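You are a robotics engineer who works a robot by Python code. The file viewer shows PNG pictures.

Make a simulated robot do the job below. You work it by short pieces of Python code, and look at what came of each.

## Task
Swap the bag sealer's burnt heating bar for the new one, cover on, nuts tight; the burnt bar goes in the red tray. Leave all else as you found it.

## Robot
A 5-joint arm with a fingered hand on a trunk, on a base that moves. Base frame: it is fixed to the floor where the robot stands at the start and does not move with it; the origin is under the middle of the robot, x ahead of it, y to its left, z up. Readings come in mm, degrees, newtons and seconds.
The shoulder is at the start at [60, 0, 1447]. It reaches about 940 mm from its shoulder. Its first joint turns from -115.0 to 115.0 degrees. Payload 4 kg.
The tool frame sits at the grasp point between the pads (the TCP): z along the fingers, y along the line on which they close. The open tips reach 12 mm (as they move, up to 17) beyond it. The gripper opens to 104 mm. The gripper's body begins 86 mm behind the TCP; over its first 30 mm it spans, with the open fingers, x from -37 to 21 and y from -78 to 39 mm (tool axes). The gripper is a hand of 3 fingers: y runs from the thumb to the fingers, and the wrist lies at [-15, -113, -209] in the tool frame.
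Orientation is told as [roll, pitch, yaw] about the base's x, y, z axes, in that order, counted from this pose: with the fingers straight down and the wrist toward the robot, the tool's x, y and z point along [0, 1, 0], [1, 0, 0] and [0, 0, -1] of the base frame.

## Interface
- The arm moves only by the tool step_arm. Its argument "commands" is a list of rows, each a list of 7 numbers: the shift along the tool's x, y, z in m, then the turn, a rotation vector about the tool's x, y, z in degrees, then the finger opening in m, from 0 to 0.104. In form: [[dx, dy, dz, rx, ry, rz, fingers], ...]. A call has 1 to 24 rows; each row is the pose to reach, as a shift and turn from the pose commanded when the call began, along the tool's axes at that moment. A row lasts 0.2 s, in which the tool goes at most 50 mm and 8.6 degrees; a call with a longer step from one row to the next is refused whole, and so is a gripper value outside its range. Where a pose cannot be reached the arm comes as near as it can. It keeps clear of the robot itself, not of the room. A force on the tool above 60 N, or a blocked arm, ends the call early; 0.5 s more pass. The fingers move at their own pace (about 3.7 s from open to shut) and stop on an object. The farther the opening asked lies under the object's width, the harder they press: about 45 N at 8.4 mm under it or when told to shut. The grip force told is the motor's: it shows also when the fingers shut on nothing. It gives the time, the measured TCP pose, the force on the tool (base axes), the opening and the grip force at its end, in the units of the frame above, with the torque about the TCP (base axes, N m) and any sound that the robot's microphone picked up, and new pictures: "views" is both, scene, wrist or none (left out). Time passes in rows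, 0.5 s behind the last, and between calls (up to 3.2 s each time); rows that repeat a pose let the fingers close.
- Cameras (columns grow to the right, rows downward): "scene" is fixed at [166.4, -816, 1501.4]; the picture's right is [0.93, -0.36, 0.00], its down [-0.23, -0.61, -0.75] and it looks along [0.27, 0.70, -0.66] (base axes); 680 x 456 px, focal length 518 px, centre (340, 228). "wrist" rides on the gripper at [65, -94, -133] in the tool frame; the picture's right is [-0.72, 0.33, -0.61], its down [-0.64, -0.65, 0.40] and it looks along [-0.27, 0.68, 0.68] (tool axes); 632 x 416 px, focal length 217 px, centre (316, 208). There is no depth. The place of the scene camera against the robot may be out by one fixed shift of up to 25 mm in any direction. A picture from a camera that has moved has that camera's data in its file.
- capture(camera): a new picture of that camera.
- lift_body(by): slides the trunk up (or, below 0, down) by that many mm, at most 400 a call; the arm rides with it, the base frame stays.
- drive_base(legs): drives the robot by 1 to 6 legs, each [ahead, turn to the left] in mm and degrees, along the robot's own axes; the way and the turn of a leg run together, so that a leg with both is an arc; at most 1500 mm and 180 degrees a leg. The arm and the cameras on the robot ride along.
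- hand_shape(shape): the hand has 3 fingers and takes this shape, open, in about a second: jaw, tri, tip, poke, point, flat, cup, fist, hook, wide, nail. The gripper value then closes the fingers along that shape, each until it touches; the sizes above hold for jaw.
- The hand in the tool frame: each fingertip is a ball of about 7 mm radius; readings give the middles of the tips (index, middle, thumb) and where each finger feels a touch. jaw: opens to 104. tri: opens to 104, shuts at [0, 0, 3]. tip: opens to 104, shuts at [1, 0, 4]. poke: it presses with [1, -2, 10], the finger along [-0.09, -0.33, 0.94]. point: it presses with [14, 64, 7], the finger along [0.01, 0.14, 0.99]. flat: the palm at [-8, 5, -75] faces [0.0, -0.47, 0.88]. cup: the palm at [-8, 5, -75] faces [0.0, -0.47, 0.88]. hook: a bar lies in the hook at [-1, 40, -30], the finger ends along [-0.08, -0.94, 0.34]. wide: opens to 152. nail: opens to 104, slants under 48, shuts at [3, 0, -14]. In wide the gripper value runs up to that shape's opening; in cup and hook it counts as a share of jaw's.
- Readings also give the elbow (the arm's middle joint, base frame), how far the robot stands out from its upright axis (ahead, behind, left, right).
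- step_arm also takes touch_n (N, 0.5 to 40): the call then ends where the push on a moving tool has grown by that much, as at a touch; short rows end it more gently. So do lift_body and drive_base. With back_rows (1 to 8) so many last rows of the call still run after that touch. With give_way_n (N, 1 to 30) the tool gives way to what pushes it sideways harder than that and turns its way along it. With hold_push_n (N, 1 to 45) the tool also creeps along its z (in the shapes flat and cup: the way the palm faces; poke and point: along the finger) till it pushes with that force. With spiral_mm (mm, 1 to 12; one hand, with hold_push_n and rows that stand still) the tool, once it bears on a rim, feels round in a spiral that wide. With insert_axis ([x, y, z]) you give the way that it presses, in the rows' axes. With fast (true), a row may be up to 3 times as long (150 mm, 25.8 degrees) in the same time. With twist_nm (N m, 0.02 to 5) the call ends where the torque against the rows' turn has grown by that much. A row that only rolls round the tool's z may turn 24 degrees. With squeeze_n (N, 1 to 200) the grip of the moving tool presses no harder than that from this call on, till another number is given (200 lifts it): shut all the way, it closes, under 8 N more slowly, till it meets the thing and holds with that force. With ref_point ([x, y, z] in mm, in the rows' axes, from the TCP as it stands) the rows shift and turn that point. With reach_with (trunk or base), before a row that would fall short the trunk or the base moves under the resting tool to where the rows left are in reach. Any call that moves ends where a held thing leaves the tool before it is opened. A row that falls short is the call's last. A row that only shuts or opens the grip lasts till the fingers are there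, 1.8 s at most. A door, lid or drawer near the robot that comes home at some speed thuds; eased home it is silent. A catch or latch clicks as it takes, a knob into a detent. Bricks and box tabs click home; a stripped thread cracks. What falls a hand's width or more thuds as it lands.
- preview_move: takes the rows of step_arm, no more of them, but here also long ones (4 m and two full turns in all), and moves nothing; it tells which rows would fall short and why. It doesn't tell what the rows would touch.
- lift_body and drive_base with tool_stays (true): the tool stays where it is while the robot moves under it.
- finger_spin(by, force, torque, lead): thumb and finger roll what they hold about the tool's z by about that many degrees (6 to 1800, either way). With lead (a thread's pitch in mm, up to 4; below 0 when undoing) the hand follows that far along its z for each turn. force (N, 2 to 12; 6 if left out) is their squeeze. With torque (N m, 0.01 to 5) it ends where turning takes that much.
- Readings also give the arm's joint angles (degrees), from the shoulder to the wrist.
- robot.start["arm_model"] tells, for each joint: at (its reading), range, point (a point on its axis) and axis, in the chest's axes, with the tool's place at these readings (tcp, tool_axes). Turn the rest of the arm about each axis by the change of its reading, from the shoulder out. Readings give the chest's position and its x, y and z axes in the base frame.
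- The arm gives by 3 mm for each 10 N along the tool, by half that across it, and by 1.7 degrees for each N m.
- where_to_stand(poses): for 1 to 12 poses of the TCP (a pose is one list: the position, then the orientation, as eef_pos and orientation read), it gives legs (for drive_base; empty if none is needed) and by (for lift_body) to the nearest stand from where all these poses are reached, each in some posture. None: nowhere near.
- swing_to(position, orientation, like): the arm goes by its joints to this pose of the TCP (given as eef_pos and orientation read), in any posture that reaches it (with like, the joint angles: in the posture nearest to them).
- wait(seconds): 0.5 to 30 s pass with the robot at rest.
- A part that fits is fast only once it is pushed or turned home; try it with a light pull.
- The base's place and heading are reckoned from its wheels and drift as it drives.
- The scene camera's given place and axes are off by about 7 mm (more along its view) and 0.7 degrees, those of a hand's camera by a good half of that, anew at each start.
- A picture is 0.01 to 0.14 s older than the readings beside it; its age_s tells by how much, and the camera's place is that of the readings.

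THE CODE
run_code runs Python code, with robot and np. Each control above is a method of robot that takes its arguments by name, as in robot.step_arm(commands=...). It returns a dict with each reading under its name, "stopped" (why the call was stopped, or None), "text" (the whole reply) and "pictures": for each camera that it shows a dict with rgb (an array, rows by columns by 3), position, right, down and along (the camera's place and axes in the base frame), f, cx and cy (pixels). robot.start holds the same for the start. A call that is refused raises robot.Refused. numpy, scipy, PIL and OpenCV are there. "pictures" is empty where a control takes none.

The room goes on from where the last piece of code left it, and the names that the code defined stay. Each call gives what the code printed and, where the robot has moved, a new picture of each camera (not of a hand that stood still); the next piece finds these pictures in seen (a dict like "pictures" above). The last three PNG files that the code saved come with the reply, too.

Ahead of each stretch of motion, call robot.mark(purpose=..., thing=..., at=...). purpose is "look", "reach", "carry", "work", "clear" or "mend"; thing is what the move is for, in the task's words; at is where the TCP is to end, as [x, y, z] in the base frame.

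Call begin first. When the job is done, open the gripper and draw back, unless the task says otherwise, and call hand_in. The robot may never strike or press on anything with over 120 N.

Request:
begin()

```text
The code runs in /workdir/runs/start0.
time: 0.0
eef_pos: [135.8, 274.8, 956.2]
orientation: [3.4, -28.3, 68.1]
contact_force: [0.3, -0.1, -0.1]
torque: [-0.02, 0.01, -0.02]
opening: 103.8
grasp_force: 0.1
shape: jaw
fingertips: [[6.0, 57.4, 3.1], [-11.1, 59.5, 4.2], [0.6, -58.5, 1.4]]
joint angles: [-71.1, 100.9, 0.0, 127.9, 0.0, -114.4, 3.4]
elbow: [164.3, 307.2, 1345.2]
trunk travel left (down, up): [-960.0, 30.0]
robot x, y, heading: [-0.4, 5.4, 0.2]
stands out: [286.0, 286.0, 391.0, 326.0]
chest position: [0.2, -0.4, 1447.2]
chest axes: [[1.0, 0.0, 0.0], [0.0, 1.0, -0.0002], [0.0, 0.0002, 1.0]]
at 0 s; pictures: scene, wrist
```

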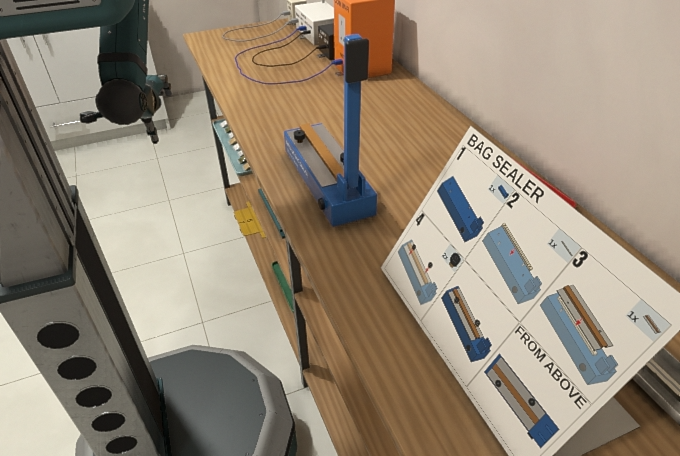

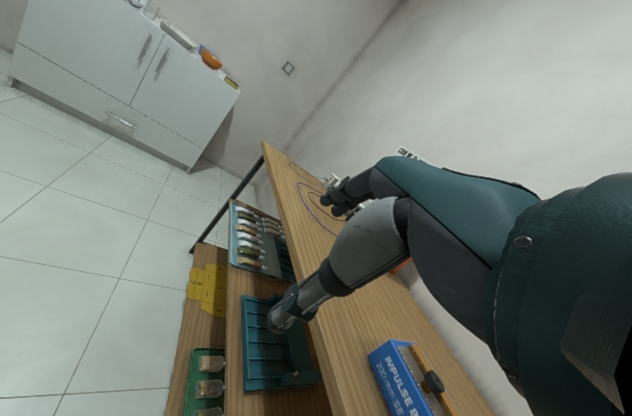

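```python
from PIL import Image
import json
s=robot.start
print({k:v for k,v in s.items() if k not in('pictures','text')})
for k,p in s['pictures'].items():
    print(k,{a:b for a,b in p.items() if a!='rgb'})
def crop(p,box,sc,name):
    im=Image.fromarray(p['rgb']).crop(box); im=im.resize((int(im.width*sc),int(im.height*sc)),Image.LANCZOS); im.save(name)
P=s['pictures']['scene']
crop(P,(370,110,680,456),3.2,'a.png')
crop(P,(250,20,420,240),5,'b.png')
crop(s['pictures']['wrist'],(0,0,632,416),2,'c.png')
```

```text
{'stopped': None, 'time': 0.0, 'eef_pos': [135.8, 274.8, 956.2], 'orientation': [3.4, -28.3, 68.1], 'contact_force': [0.3, -0.1, -0.1], 'torque': [-0.02, 0.01, -0.02], 'opening': 103.8, 'grasp_force': 0.1, 'shape': 'jaw', 'fingertips': [[6.0, 57.4, 3.1], [-11.1, 59.5, 4.2], [0.6, -58.5, 1.4]], 'joint angles': [-71.1, 100.9, 0.0, 127.9, 0.0, -114.4, 3.4], 'elbow': [164.3, 307.2, 1345.2], 'trunk travel left (down, up)': [-960.0, 30.0], 'robot x, y, heading': [-0.4, 5.4, 0.2], 'stands out': [286.0, 286.0, 391.0, 326.0], 'chest position': [0.2, -0.4, 1447.2], 'chest axes': [[1.0, 0.0, 0.0], [0.0, 1.0, -0.0002], [0.0, 0.0002, 1.0]], 'arm_model': {'at': [-71.15, 100.93, 0.0, 127.95, 0.0, -114.42, 3.37], 'range': [[-112.0, 112.0], [-18.0, 155.0], [0.0, 0.0], [2.0, 147.0], [0.0, 0.0], [-115.0, 115.0], [-172.0, 172.0]], 'point': [[60.0, -0.3, -99.9], [60.0, -0.3, 0.1], [92.3, 94.3, -19.2], [165.4, 308.4, -100.9], [145.7, 250.7, -203.7], [87.0, 78.9, -362.4], [107.6, 139.2, -391.3]], 'axis': [[0.0, 0.0002, -1.0], [-0.9464, 0.3231, 0.0001], [0.0, 0.0, 0.0], [-0.9464, 0.3231, 0.0001], [0.0, 0.0, 0.0], [-0.9464, 0.3231, 0.0001], [0.2941, 0.8615, -0.4139]], 'slides': [False, False, False, False, False, False, False], 'tcp': [135.4, 273.7, -491.0], 'tool_axes': [[-0.9369, 0.3456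, 0.0536], [0.3281, 0.8155, 0.4767], [0.121, 0.4642, -0.8774]]}}
scene {'position': array([ 166.4, -816. , 1501.4]), 'right': array([ 0.9347, -0.3554,  0.    ]), 'down': array([-0.2336, -0.6144, -0.7536]), 'along': array([ 0.2678,  0.7044, -0.6573]), 'f': 518.3, 'cx': 340.0, 'cy': 228.0, 'age_s': 0.079}
wrist {'position': array([  27.7,  158. , 1030. ]), 'right': array([ 0.7065, -0.2665,  0.6556]), 'down': array([ 0.4353, -0.5666, -0.6995]), 'along': array([ 0.558 ,  0.7796, -0.2844]), 'f': 217.2, 'cx': 316.0, 'cy': 208.0, 'age_s': 0.039}
at 0 s; pictures: a.png, b.png, c.png
```

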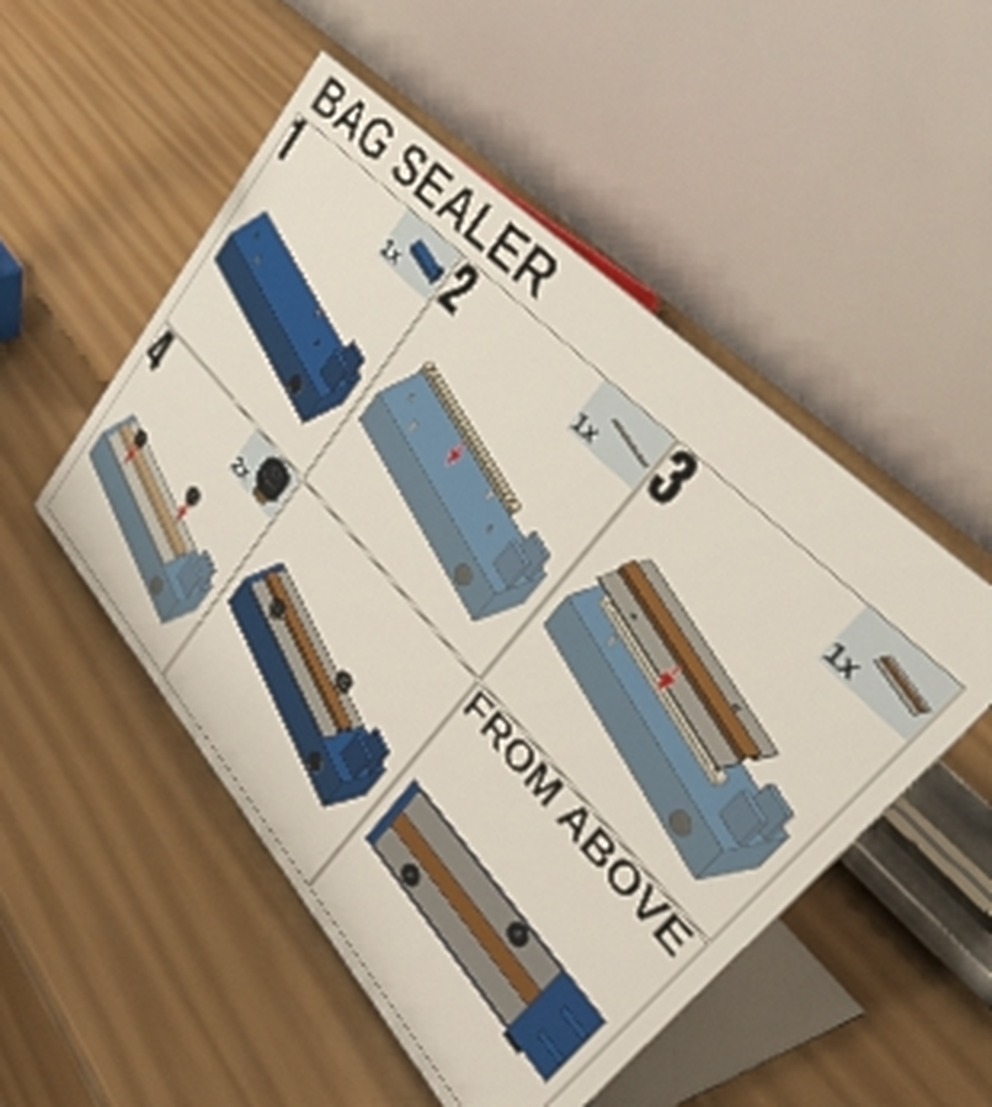

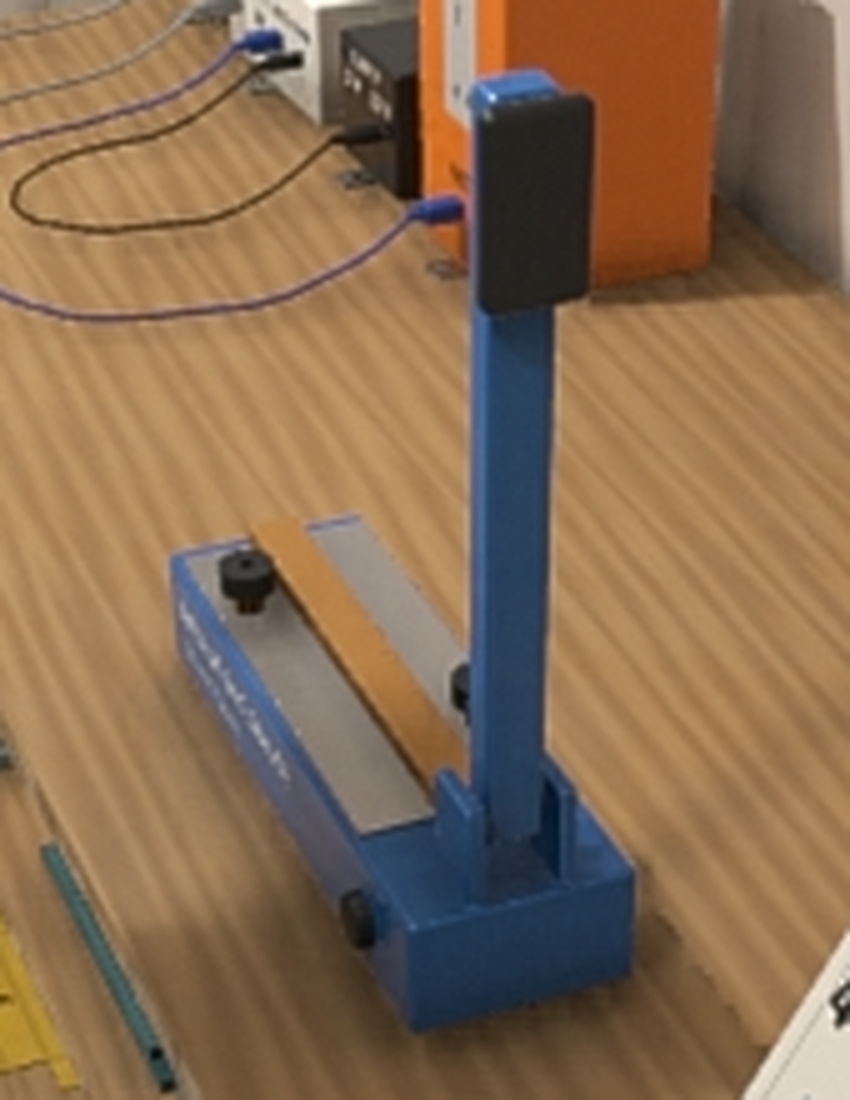

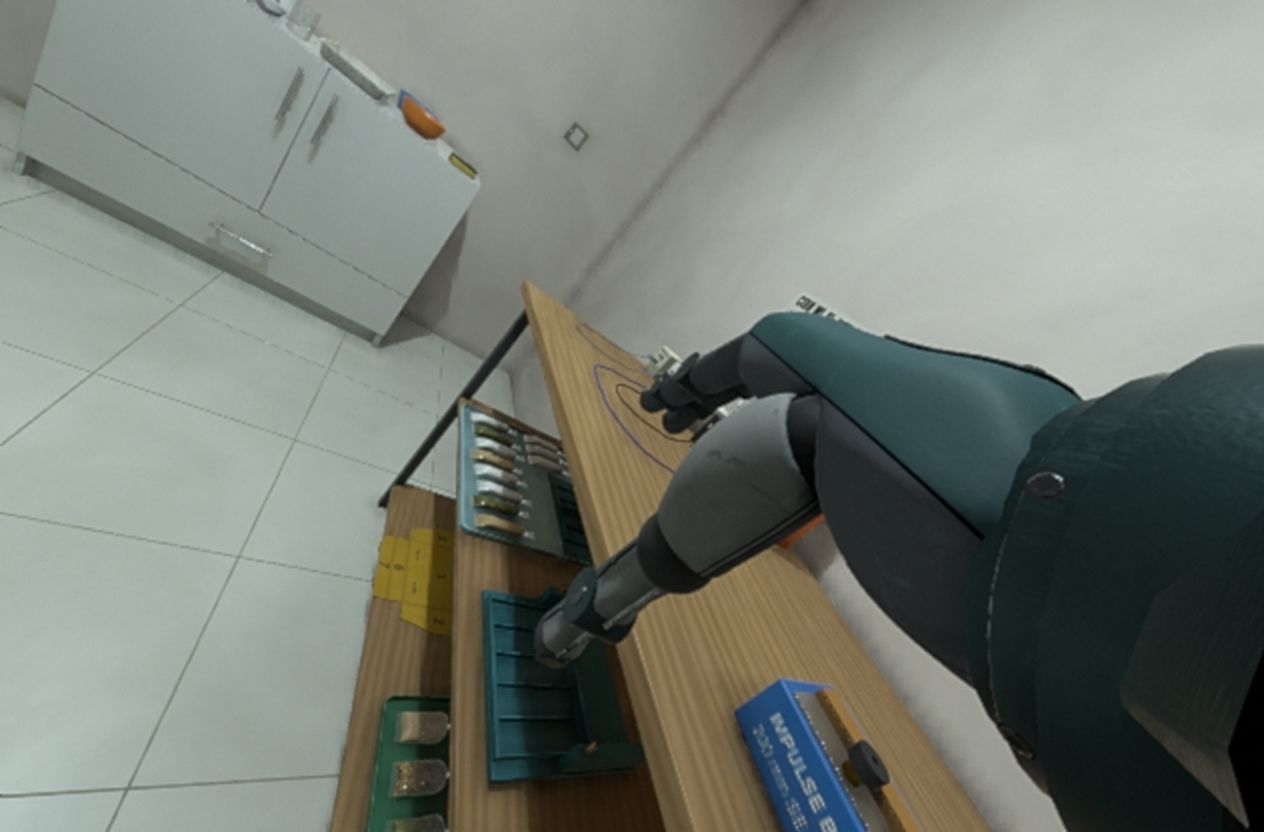

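```python
from scipy.spatial.transform import Rotation as Rot
np.set_printoptions(precision=1,suppress=True,linewidth=150)
def ray(p,u,v):
    d=np.array(p['along'])+(u-p['cx'])/p['f']*np.array(p['right'])+(v-p['cy'])/p['f']*np.array(p['down'])
    return np.array(p['position'],float),d/np.linalg.norm(d)
def onz(p,u,v,z):
    o,d=ray(p,u,v); return o+d*(z-o[2])/d[2]
def tri(*obs):
    A=np.zeros((3,3));b=np.zeros(3);rs=[]
    for p,u,v in obs:
        o,d=ray(p,u,v);M=np.eye(3)-np.outer(d,d);A+=M;b+=M@o;rs.append((o,M))
    x=np.linalg.solve(A,b); return x,[round(float(np.linalg.norm(M@(x-o))),1) for o,M in rs]
def proj(p,X):
    d=np.array(X,float)-p['position']; z=d@p['along']
    return np.stack([p['cx']+p['f']*(d@p['right'])/z,p['cy']+p['f']*(d@p['down'])/z],-1)
S0=s['pictures']['scene'];W0=s['pictures']['wrist']
print('nut',tri((S0,299.4,135.4),(W0,434,382)))
print('top corner',tri((S0,284.4,131),(W0,391.5,340.5)))
print('bot corner',tri((S0,285.6,150.4),(W0,367.5,356)))
print('table corner',tri((S0,183,33),(W0,262.5,140.5)))
for z in (740,760,780,800):
    print(z,[onz(S0,*q,z) for q in [(333,226),(376.5,215),(285.6,150.4),(381,268),(183,33),(575,204),(636,378),(679,421),(639,426),(400,70)]])
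crop(S0,(560,300,680,456),6,'a.png')
crop(S0,(150,0,420,130),4,'b.png')
```

```text
nut (array([456.7, 216.7, 864.3]), [3.5, 3.5])
top corner (array([438.8, 287.9, 840.8]), [3.5, 3.5])
bot corner (array([438.6, 289.6, 783.1]), [3.4, 3.4])
table corner (array([ 301.2, 1243.2,  775.7]), [14.0, 14.0])
740 [array([464.4,  11.9, 740. ]), array([571.3,  12.6, 740. ]), array([452.6, 349.9, 740. ]), array([ 510.9, -146.7,  740. ]), array([ 314.2, 1309.1,  740. ]), array([1025.7, -116.6,  740. ]), array([ 804.8, -534.5,  740. ]), array([ 809.5, -618.6,  740. ]), array([ 744.6, -602.8,  740. ]), array([962.8, 698.6, 740. ])]
760 [array([456.5,  -9.8, 760. ]), array([560.7,  -9.1, 760. ]), array([445.1, 319.2, 760. ]), array([ 501.8, -164.3,  760. ]), array([ 310.3, 1253.3,  760. ]), array([1003.1, -135. ,  760. ]), array([ 788. , -541.9,  760. ]), array([ 792.6, -623.8,  760. ]), array([ 729.4, -608.4,  760. ]), array([941.9, 658.8, 760. ])]
780 [array([448.7, -31.6, 780. ]), array([550. , -30.9, 780. ]), array([437.6, 288.6, 780. ]), array([ 492.8, -181.9,  780. ]), array([ 306.4, 1197.4,  780. ]), array([ 980.5, -153.4,  780. ]), array([ 771.3, -549.3,  780. ]), array([ 775.7, -629. ,  780. ]), array([ 714.2, -614. ,  780. ]), array([920.9, 619.1, 780. ])]
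800 [array([440.9, -53.3, 800. ]), array([539.4, -52.7, 800. ]), array([430.1, 258. , 800. ]), array([ 483.7, -199.5,  800. ]), array([ 302.6, 1141.6,  800. ]), array([ 958. , -171.7,  800. ]), array([ 754.5, -556.7,  800. ]), array([ 758.8, -634.2,  800. ]), array([ 699. , -619.6,  800. ]), array([900. , 579.3, 800. ])]
at 0 s; pictures: a.png, b.png
```

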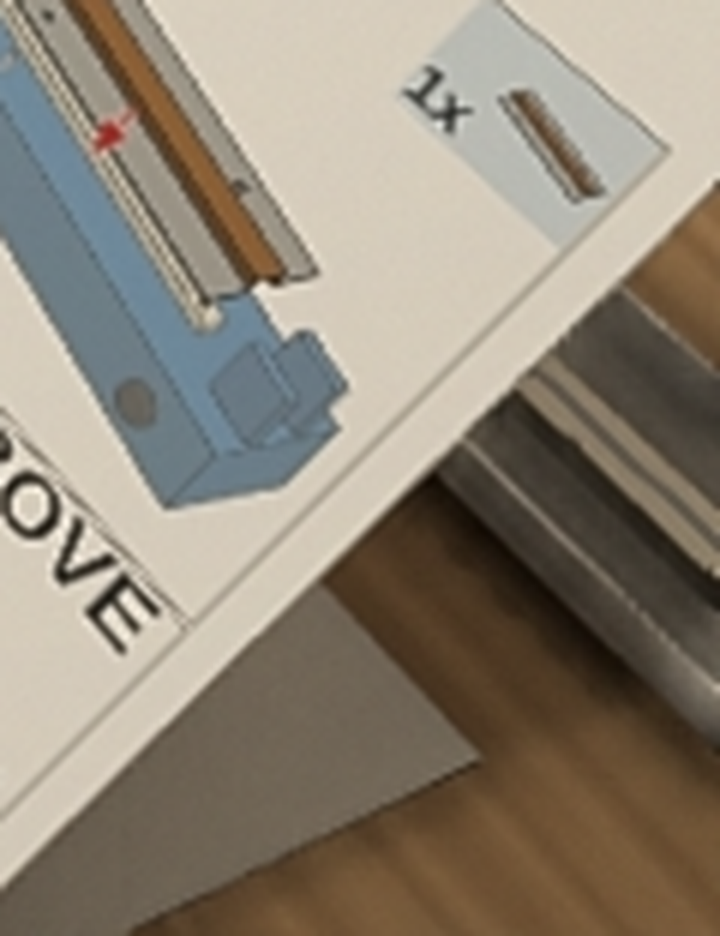

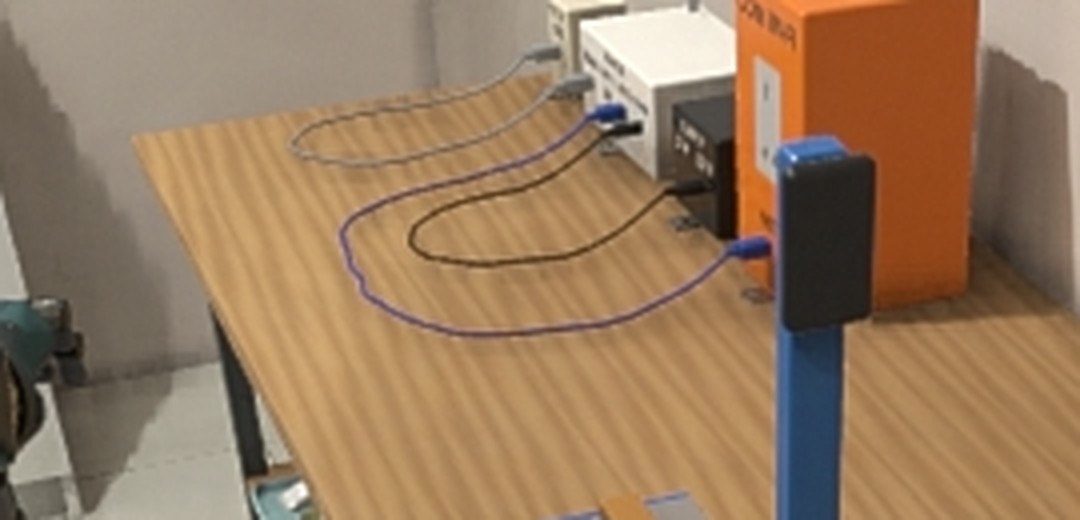

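```python
import cv2
def ortho(p,z,x0,x1,y0,y1,sc,name=None,grid=100):
    # picture: up = +x, left = +y
    xs=np.arange(x1,x0,-1/sc);ys=np.arange(y1,y0,-1/sc)
    X,Y=np.meshgrid(xs,ys,indexing='ij');Q=np.stack([X,Y,np.full_like(X,z)],-1)
    uv=proj(p,Q).astype(np.float32)-0.5
    bad=((Q-p['position'])@p['along'])<=0; uv[bad]=-10
    im=cv2.remap(p['rgb'],uv[...,0],uv[...,1],cv2.INTER_CUBIC)
    raw=im.copy()
    if grid:
        ov=im.copy()
        for x in np.arange(np.ceil(x0/grid)*grid,x1,grid):
            r=int(round((x1-x)*sc));cv2.line(ov,(0,r),(im.shape[1],r),(0,255,255),1)
        for y in np.arange(np.ceil(y0/grid)*grid,y1,grid):
            c=int(round((y1-y)*sc));cv2.line(ov,(c,0),(c,im.shape[0]),(0,255,255),1)
        im=cv2.addWeighted(im,.75,ov,.25,0)
        for x in np.arange(np.ceil(x0/grid)*grid,x1,grid):
            r=int(round((x1-x)*sc));cv2.putText(im,str(int(x)),(2,r-2),0,.4,(255,255,0),1)
        for y in np.arange(np.ceil(y0/grid)*grid,y1,grid):
            c=int(round((y1-y)*sc));cv2.putText(im,str(int(y)),(c+2,12),0,.4,(255,255,0),1)
    if name: Image.fromarray(im).save(name)
    return raw
ortho(S0,780,200,1100,-750,700,.9,'a.png')
ortho(S0,0,-500,700,-500,1300,.7,'b.png')
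crop(S0,(0,0,340,456),2.5,'c.png')
print([onz(S0,*q,780) for q in [(183,33),(250,165),(302,275),(380,425)]])
print([onz(S0,*q,800) for q in [(513,158),(575,204)]])
```

```text
[array([ 306.4, 1197.4,  780. ]), array([337.1, 256.2, 780. ]), array([ 343.4, -145.2,  780. ]), array([ 358.4, -477. ,  780. ])]
[array([938.3,  28.4, 800. ]), array([ 958. , -171.7,  800. ])]
at 0 s; pictures: a.png, b.png, c.png
```

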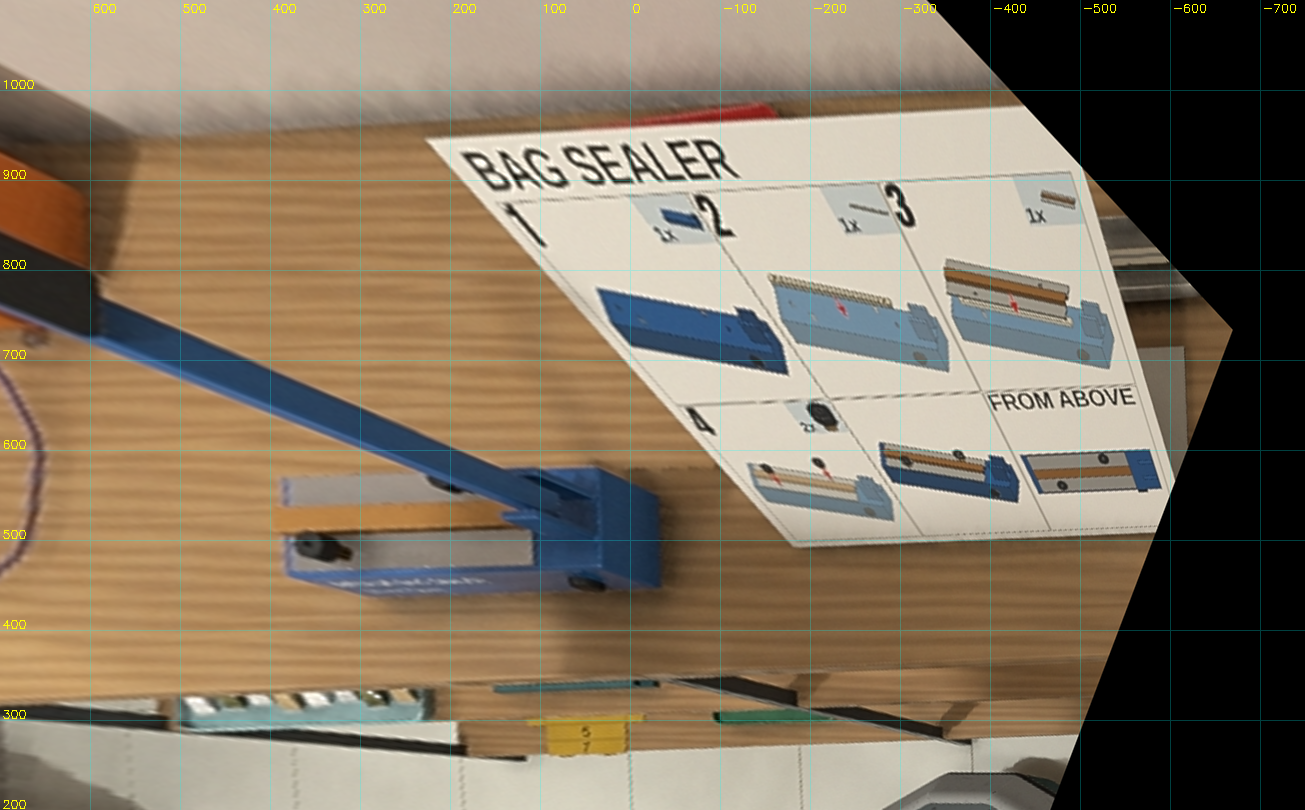

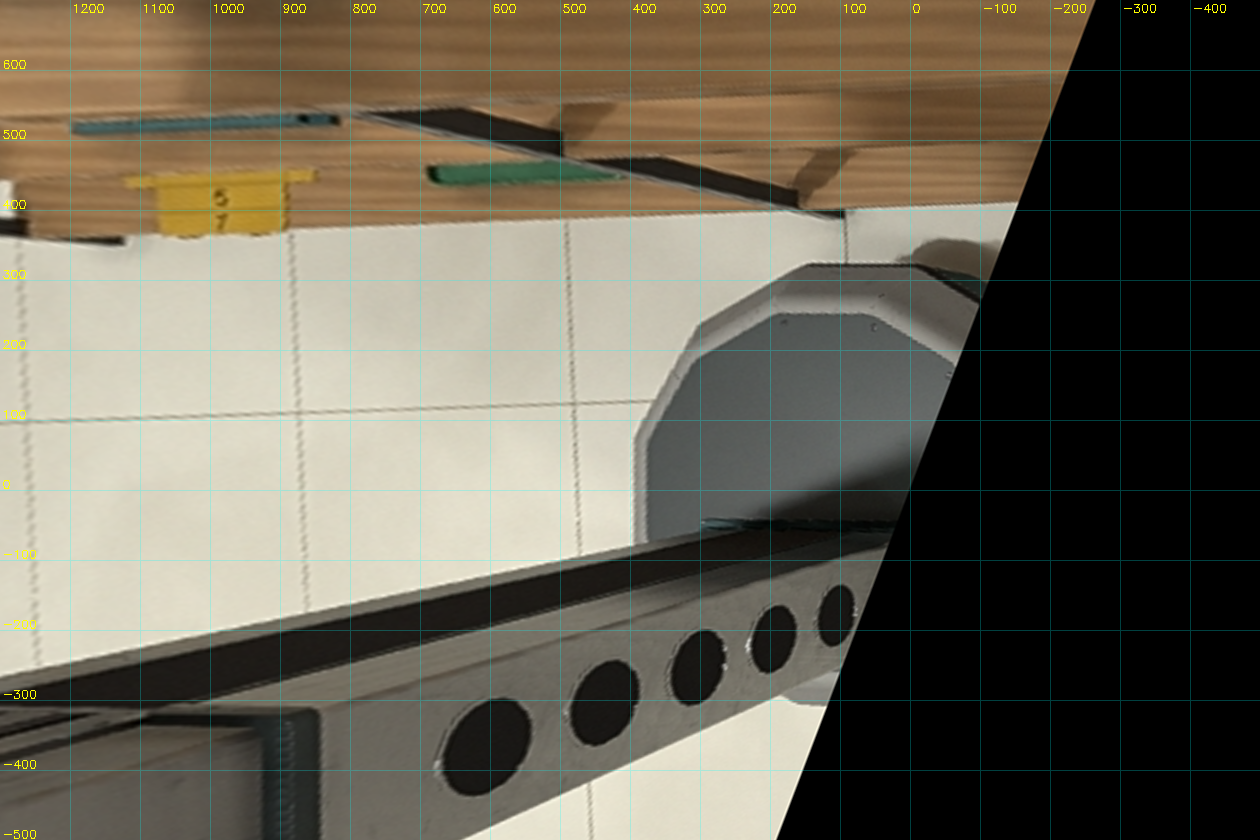

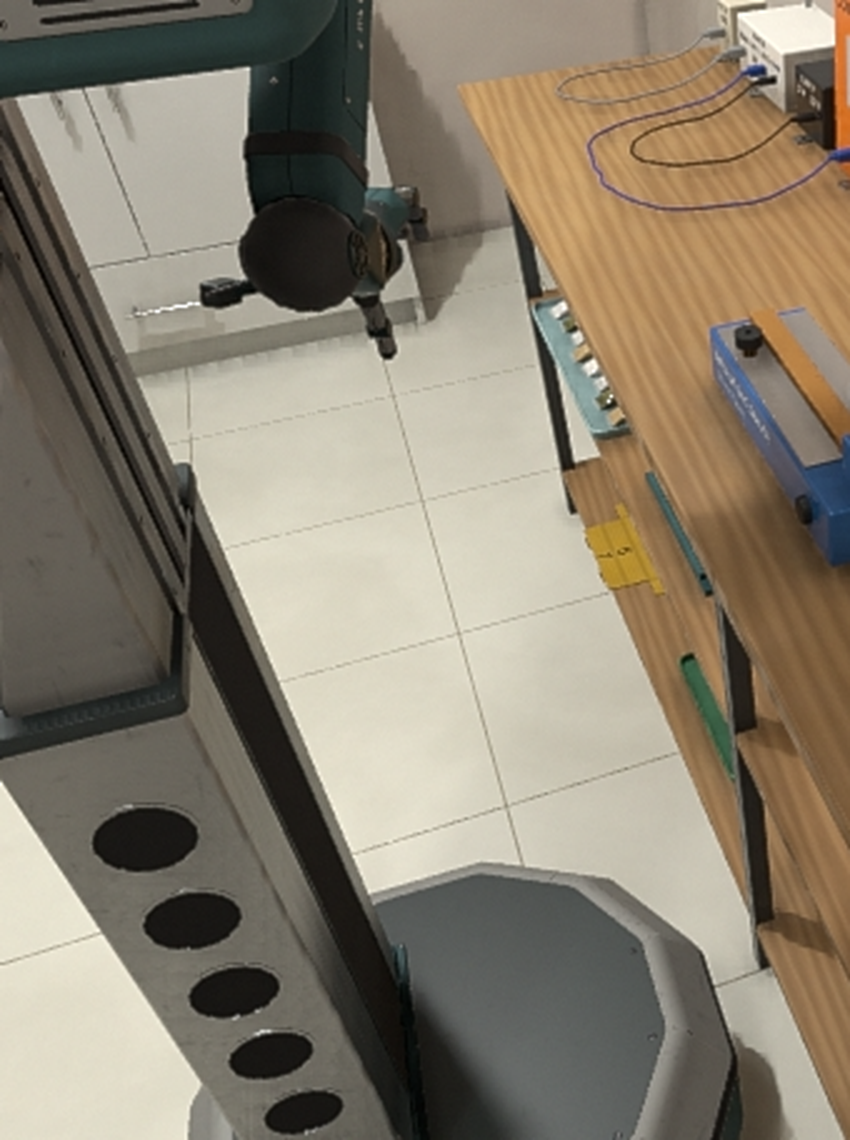

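```python
R0=np.array([[0,1,0],[1,0,0],[0,0,-1.]]).T
def Rof(o): return Rot.from_euler('xyz',o,degrees=True).as_matrix()@R0
def Oof(R): return Rot.from_matrix(R@R0.T).as_euler('xyz',degrees=True)
print(np.round(Rof(s['orientation']).T,3).tolist())
Rs=Rof(s['orientation'])
for t in s['fingertips']:
    X=np.array(s['eef_pos'])+Rs@np.array(t); print(X,proj(S0,X),proj(W0,X))
print('cam',proj(S0,W0['position']))
crop(S0,(70,50,190,160),8,'a.png')
def plane(p,a,b):
    o,d1=ray(p,*a);_,d2=ray(p,*b);n=np.cross(d1,d2);n/=np.linalg.norm(n);return n,n@o
def line_at_y(pl1,pl2,y):
    return np.linalg.solve(np.array([pl1[0],pl2[0],[0,1,0]]),[pl1[1],pl2[1],y])
for nm,a,b in [('low shelf',((225.5,190),(303,372)),((196,243),(166,416))),('top',((183,33),(380,425)),((263,141),(347,416)))]:
    print(nm,[line_at_y(plane(S0,*a),plane(W0,*b),y) for y in (-500,0,300,600)])
print('leg foot',tri((S0,227.5,205),(W0,190,252)),onz(W0,190,252,0),onz(S0,227.5,205,0),onz(S0,303,387,0))
for q in [(353,37),(471,126)]:
    o,d=ray(S0,*q);print([o+d*(y-o[1])/d[1] for y in (0,10,-176)])
print(robot.where_to_stand(poses=[[492,170,850,0,0,2]])['text'])
print(robot.where_to_stand(poses=[[900,-30,800,0,0,2]])['text'])
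print(robot.where_to_stand(poses=[[810,-560,795,0,0,2]])['text'])
crop(W0,(150,130,460,416),4,'b.png')
```

```text
[[-0.937, 0.346, 0.052], [0.328, 0.817, 0.474], [0.121, 0.461, -0.879]]
[149.4 325.2 981. ] [148.6  89.5] [325.5 200.3]
[166.2 321.5 980.1] [156.8  89.3] [337.4 210.5]
[116.2 227.9 927.3] [142.9 135.1] [277.7 323.6]
cam [ 82.8 114.1]
low shelf [array([ 428.8, -500. ,  -13.8]), array([412.6,   0. , -25.9]), array([402.9, 300. , -33.2]), array([393.2, 600. , -40.5])]
top [array([ 357.2, -500. ,  786.7]), array([342.4,   0. , 784.3]), array([333.4, 300. , 782.9]), array([324.5, 600. , 781.6])]
leg foot (array([ 377.4, 1388.2, -190.2]), [9.2, 9.2]) [ 329.6 1204.6    0. ] [ 347.6 1130.5    0. ] [385.1  98.7   0. ]
[array([ 500.4,    0. , 1165.4]), array([ 504.5,   10. , 1161.3]), array([ 428.3, -176. , 1237.9])]
[array([776.6,   0. , 936.7]), array([784.1,  10. , 929.8]), array([ 645. , -176. , 1058.5])]
legs: [[0.0, -90.0], [-150.0, 0.0], [0.0, 90.0]]
by: 0.0
legs: None
by: None
legs: [[0.0, -82.9], [604.7, 0.0], [0.0, 82.9]]
by: -400.0
at 0 s; pictures: scene, wrist, a.png, b.png
```

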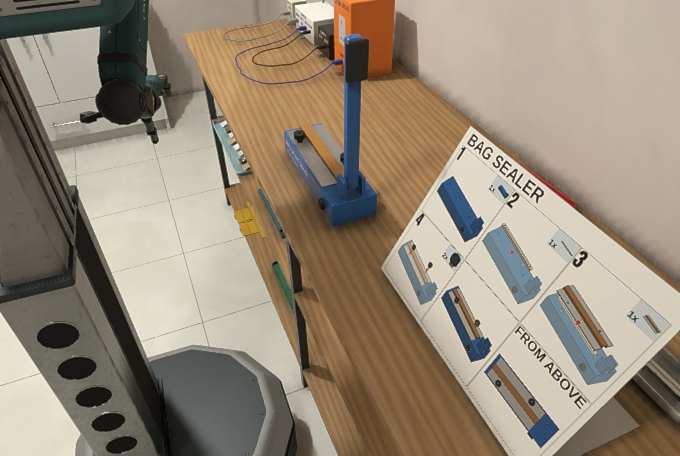

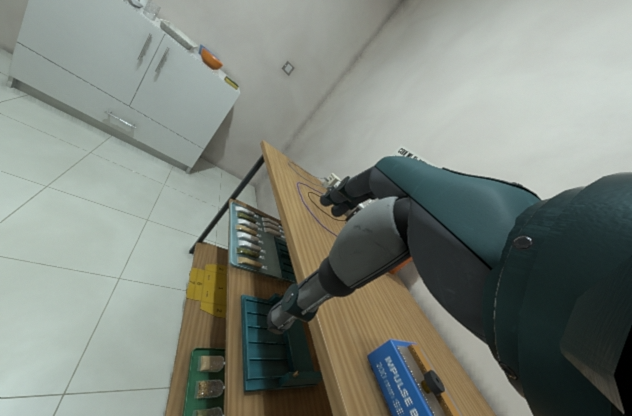

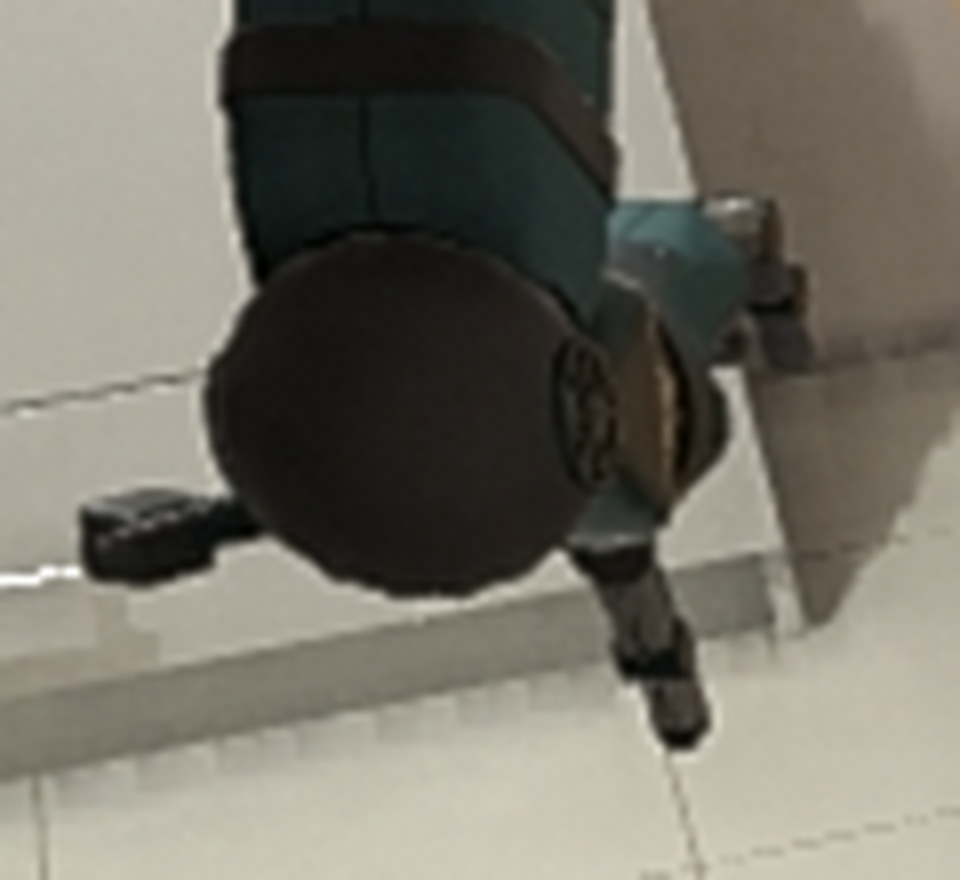

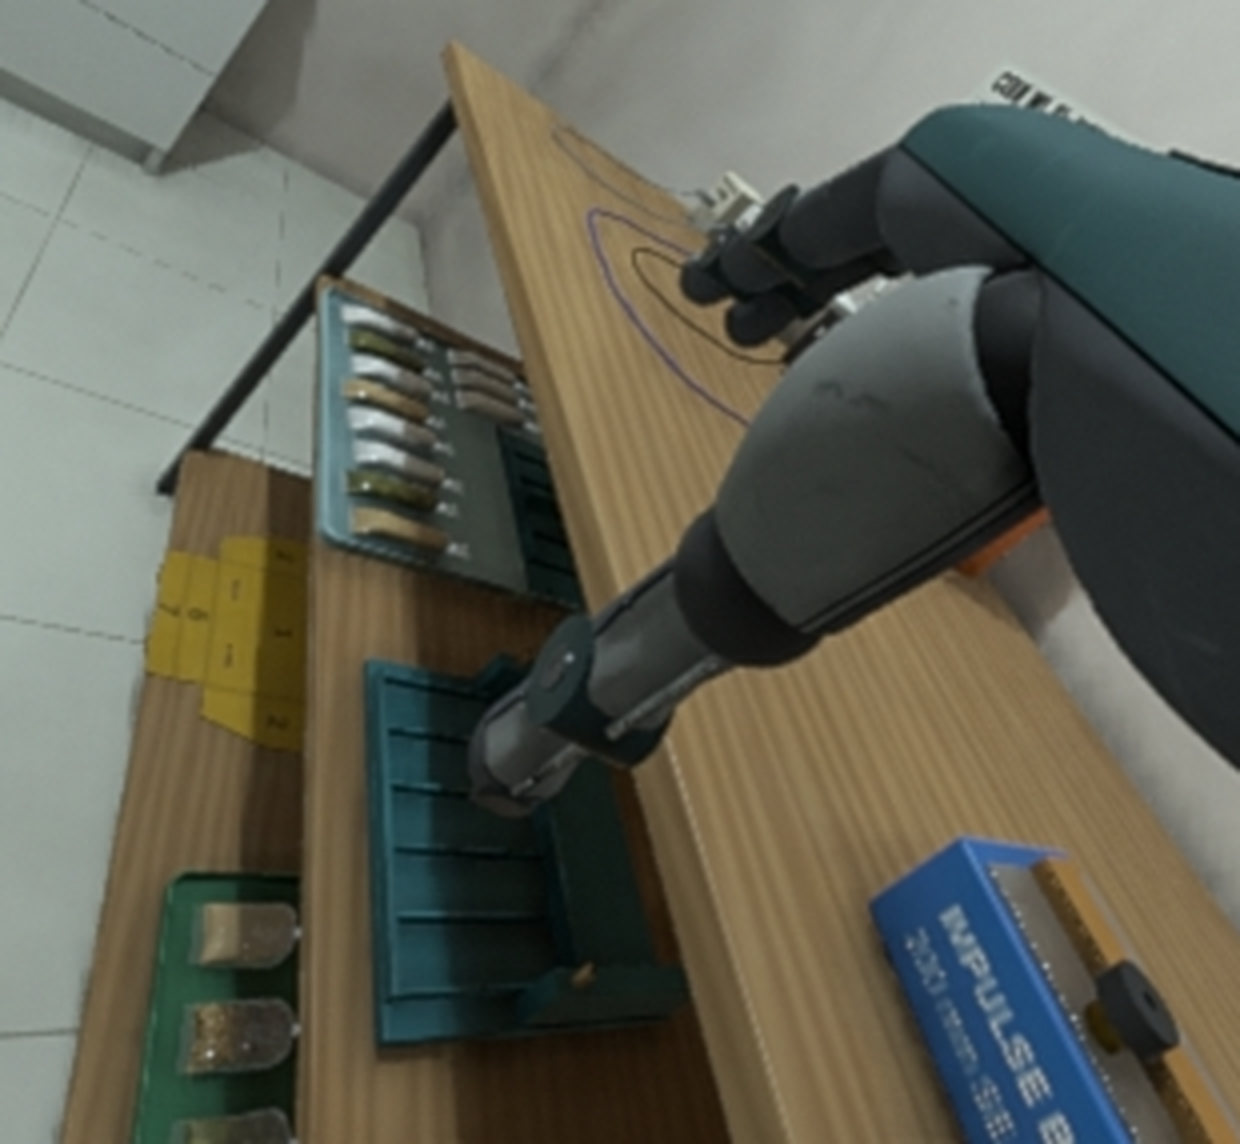

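```python
LOG=[];PICS={'W0':dict(W0,tcp=np.array(s['eef_pos']),R=Rs)}
last=s
def show(r):
    global last
    last=r;LOG.append({k:v for k,v in r.items() if k!='pictures'})
    keys=['stopped','time','eef_pos','orientation','contact_force','torque','opening','grasp_force','fingertips','joint angles','robot x, y, heading','chest position']
    print({k:r.get(k) for k in keys}); ex={k:v for k,v in r.items() if k not in keys+['pictures','text','elbow','chest axes','stands out','shape','trunk travel left (down, up)']}
    if ex: print('   ',ex)
    return r
def snap(name):
    r=robot.capture(camera='wrist');p=r['pictures']['wrist']
    q=r if 'eef_pos' in r else last
    PICS[name]=dict(p,tcp=np.array(q['eef_pos']),R=Rof(q['orientation']),tips=q['fingertips']);return PICS[name]
robot.mark(purpose='reach',thing='first cover nut',at=[436,232,880])
r=show(robot.drive_base(legs=[[0,-88.3]]))
print(r['text'])
p=snap('W1');crop(p,(0,0,632,416),2,'a.png');print({a:b for a,b in p.items() if a!='rgb'})
```

```text
{'stopped': None, 'time': 4.0, 'eef_pos': [279.5, -124.6, 955.9], 'orientation': [3.4, -28.4, -19.8], 'contact_force': [-0.1, 0.4, 0.9], 'torque': [-0.01, -0.05, -0.01], 'opening': 103.8, 'grasp_force': 0.0, 'fingertips': [[6.0, 57.4, 3.1], [-11.1, 59.5, 4.2], [0.6, -58.5, 1.4]], 'joint angles': [-71.2, 101.0, 0.0, 127.9, 0.0, -114.4, 3.4], 'robot x, y, heading': [-1.7, 3.1, -88.0], 'chest position': [0.4, -0.9, 1447.2]}
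time: 4.0
eef_pos: [279.5, -124.6, 955.9]
orientation: [3.4, -28.4, -19.8]
contact_force: [-0.1, 0.4, 0.9]
torque: [-0.01, -0.05, -0.01]
opening: 103.8
grasp_force: 0.0
shape: jaw
fingertips: [[6.0, 57.4, 3.1], [-11.1, 59.5, 4.2], [0.6, -58.5, 1.4]]
joint angles: [-71.2, 101.0, 0.0, 127.9, 0.0, -114.4, 3.4]
elbow: [314.1, -153.2, 1346.6]
trunk travel left (down, up): [-960.0, 30.0]
robot x, y, heading: [-1.7, 3.1, -88.0]
stands out: [286.0, 286.0, 390.0, 326.0]
chest position: [0.4, -0.9, 1447.2]
chest axes: [[0.0374, -0.9993, -0.0002], [0.9993, 0.0374, -0.0001], [0.0001, -0.0002, 1.0]]
{'position': array([ 160.1,  -22.3, 1029.8]), 'right': array([-0.2, -0.7,  0.7]), 'down': array([-0.5, -0.5, -0.7]), 'along': array([ 0.8, -0.5, -0.3]), 'f': 217.2, 'cx': 316.0, 'cy': 208.0, 'age_s': 0.045, 'tcp': array([ 279.5, -124.6,  955.9]), 'R': array([[ 0.3,  0.8,  0.5],
       [ 0.9, -0.3, -0.1],
       [ 0.1,  0.5, -0.9]]), 'tips': [[6.0, 57.4, 3.1], [-11.1, 59.5, 4.2], [0.6, -58.5, 1.4]]}
at 4 s; pictures: scene, wrist, a.png
```

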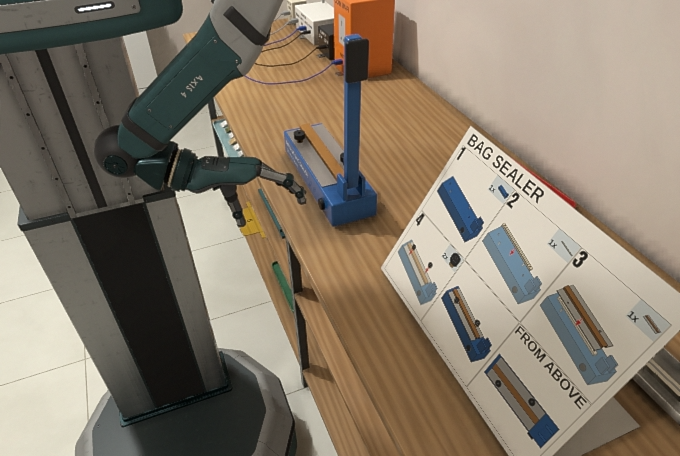

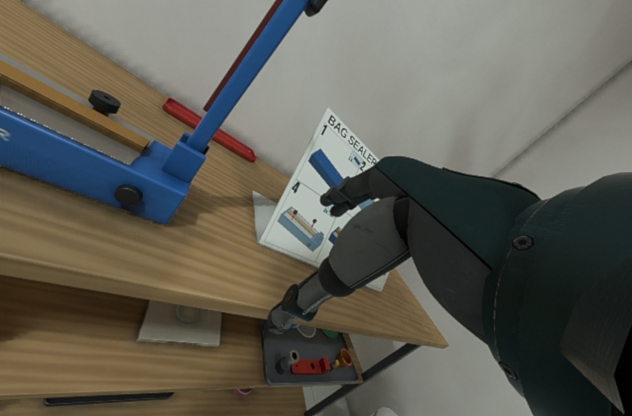

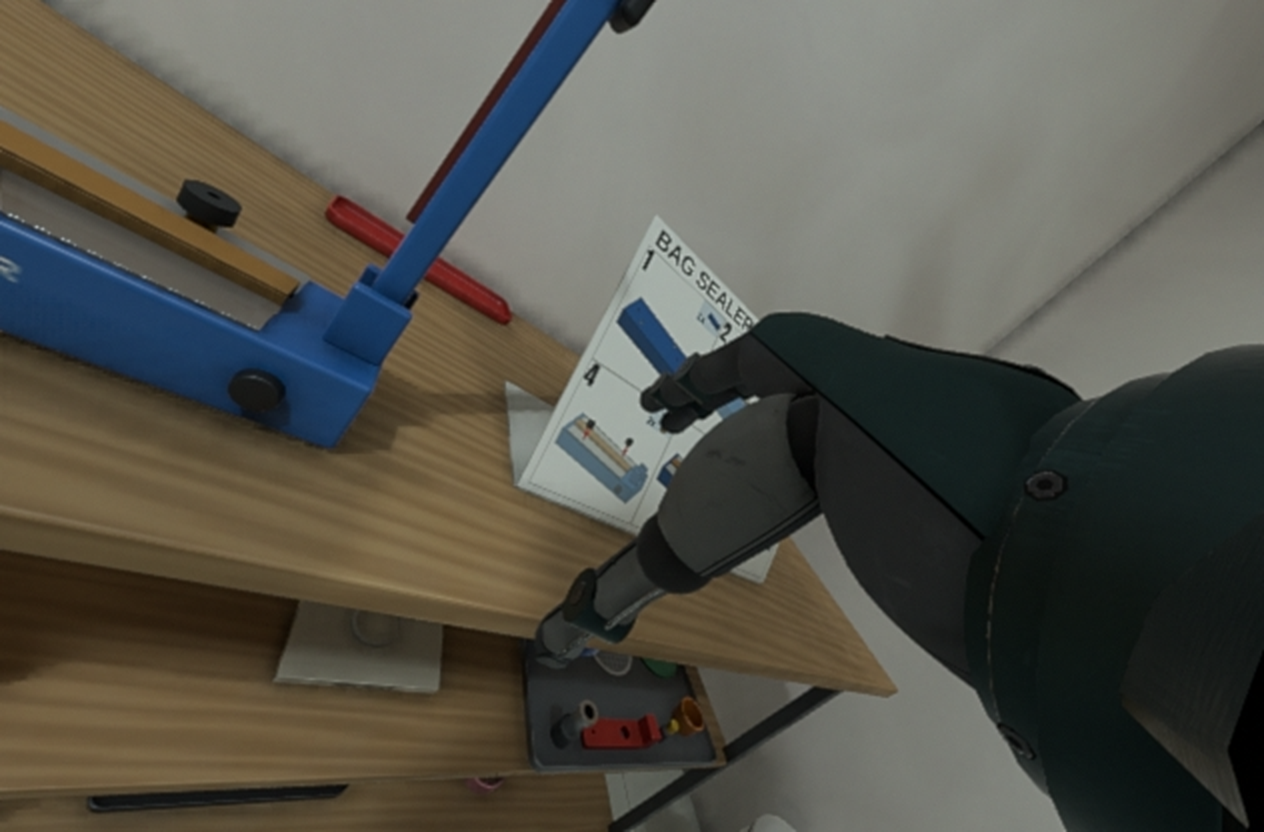

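```python
S1=seen['scene'];W1=PICS['W1']
def avg(cam,n=6):
    ps=[robot.capture(camera=cam)['pictures'][cam] for i in range(n)]
    p=dict(ps[-1]);p['rgb']=np.mean([q['rgb'] for q in ps],0).round().astype(np.uint8);return p
def cropg(p,box,sc,name,step=10,gain=1.0,pts=None):
    im=Image.fromarray((255*(p['rgb']/255.)**(1/gain)).astype(np.uint8)).crop(box); im=np.array(im.resize((int(im.width*sc),int(im.height*sc)),Image.BICUBIC))
    for u in range(-(-box[0]//step)*step,box[2],step):
        c=int((u-box[0])*sc);cv2.line(im,(c,0),(c,8),(255,255,0),1);cv2.putText(im,str(u),(c+2,20),0,.4,(255,255,0),1)
    for v in range(-(-box[1]//step)*step,box[3],step):
        c=int((v-box[1])*sc);cv2.line(im,(0,c),(8,c),(255,255,0),1);cv2.putText(im,str(v),(10,c+4),0,.4,(255,255,0),1)
    if pts is not None:
        for q in np.reshape(pts,(-1,2)):
            cv2.circle(im,(int(round((q[0]-box[0])*sc)),int(round((q[1]-box[1])*sc))),1,(0,255,0),-1)
    Image.fromarray(im).save(name)
cropg(S1,(220,110,390,240),7,'a.png')
cropg(W1,(70,70,280,250),5,'b.png',gain=1.3)
cropg(W1,(250,175,370,345),6,'c.png',gain=1.5,pts=[proj(W1,W1['tcp']+W1['R']@np.array(t)) for t in W1['tips']])
```

```text
at 4 s; pictures: a.png, b.png, c.png
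```

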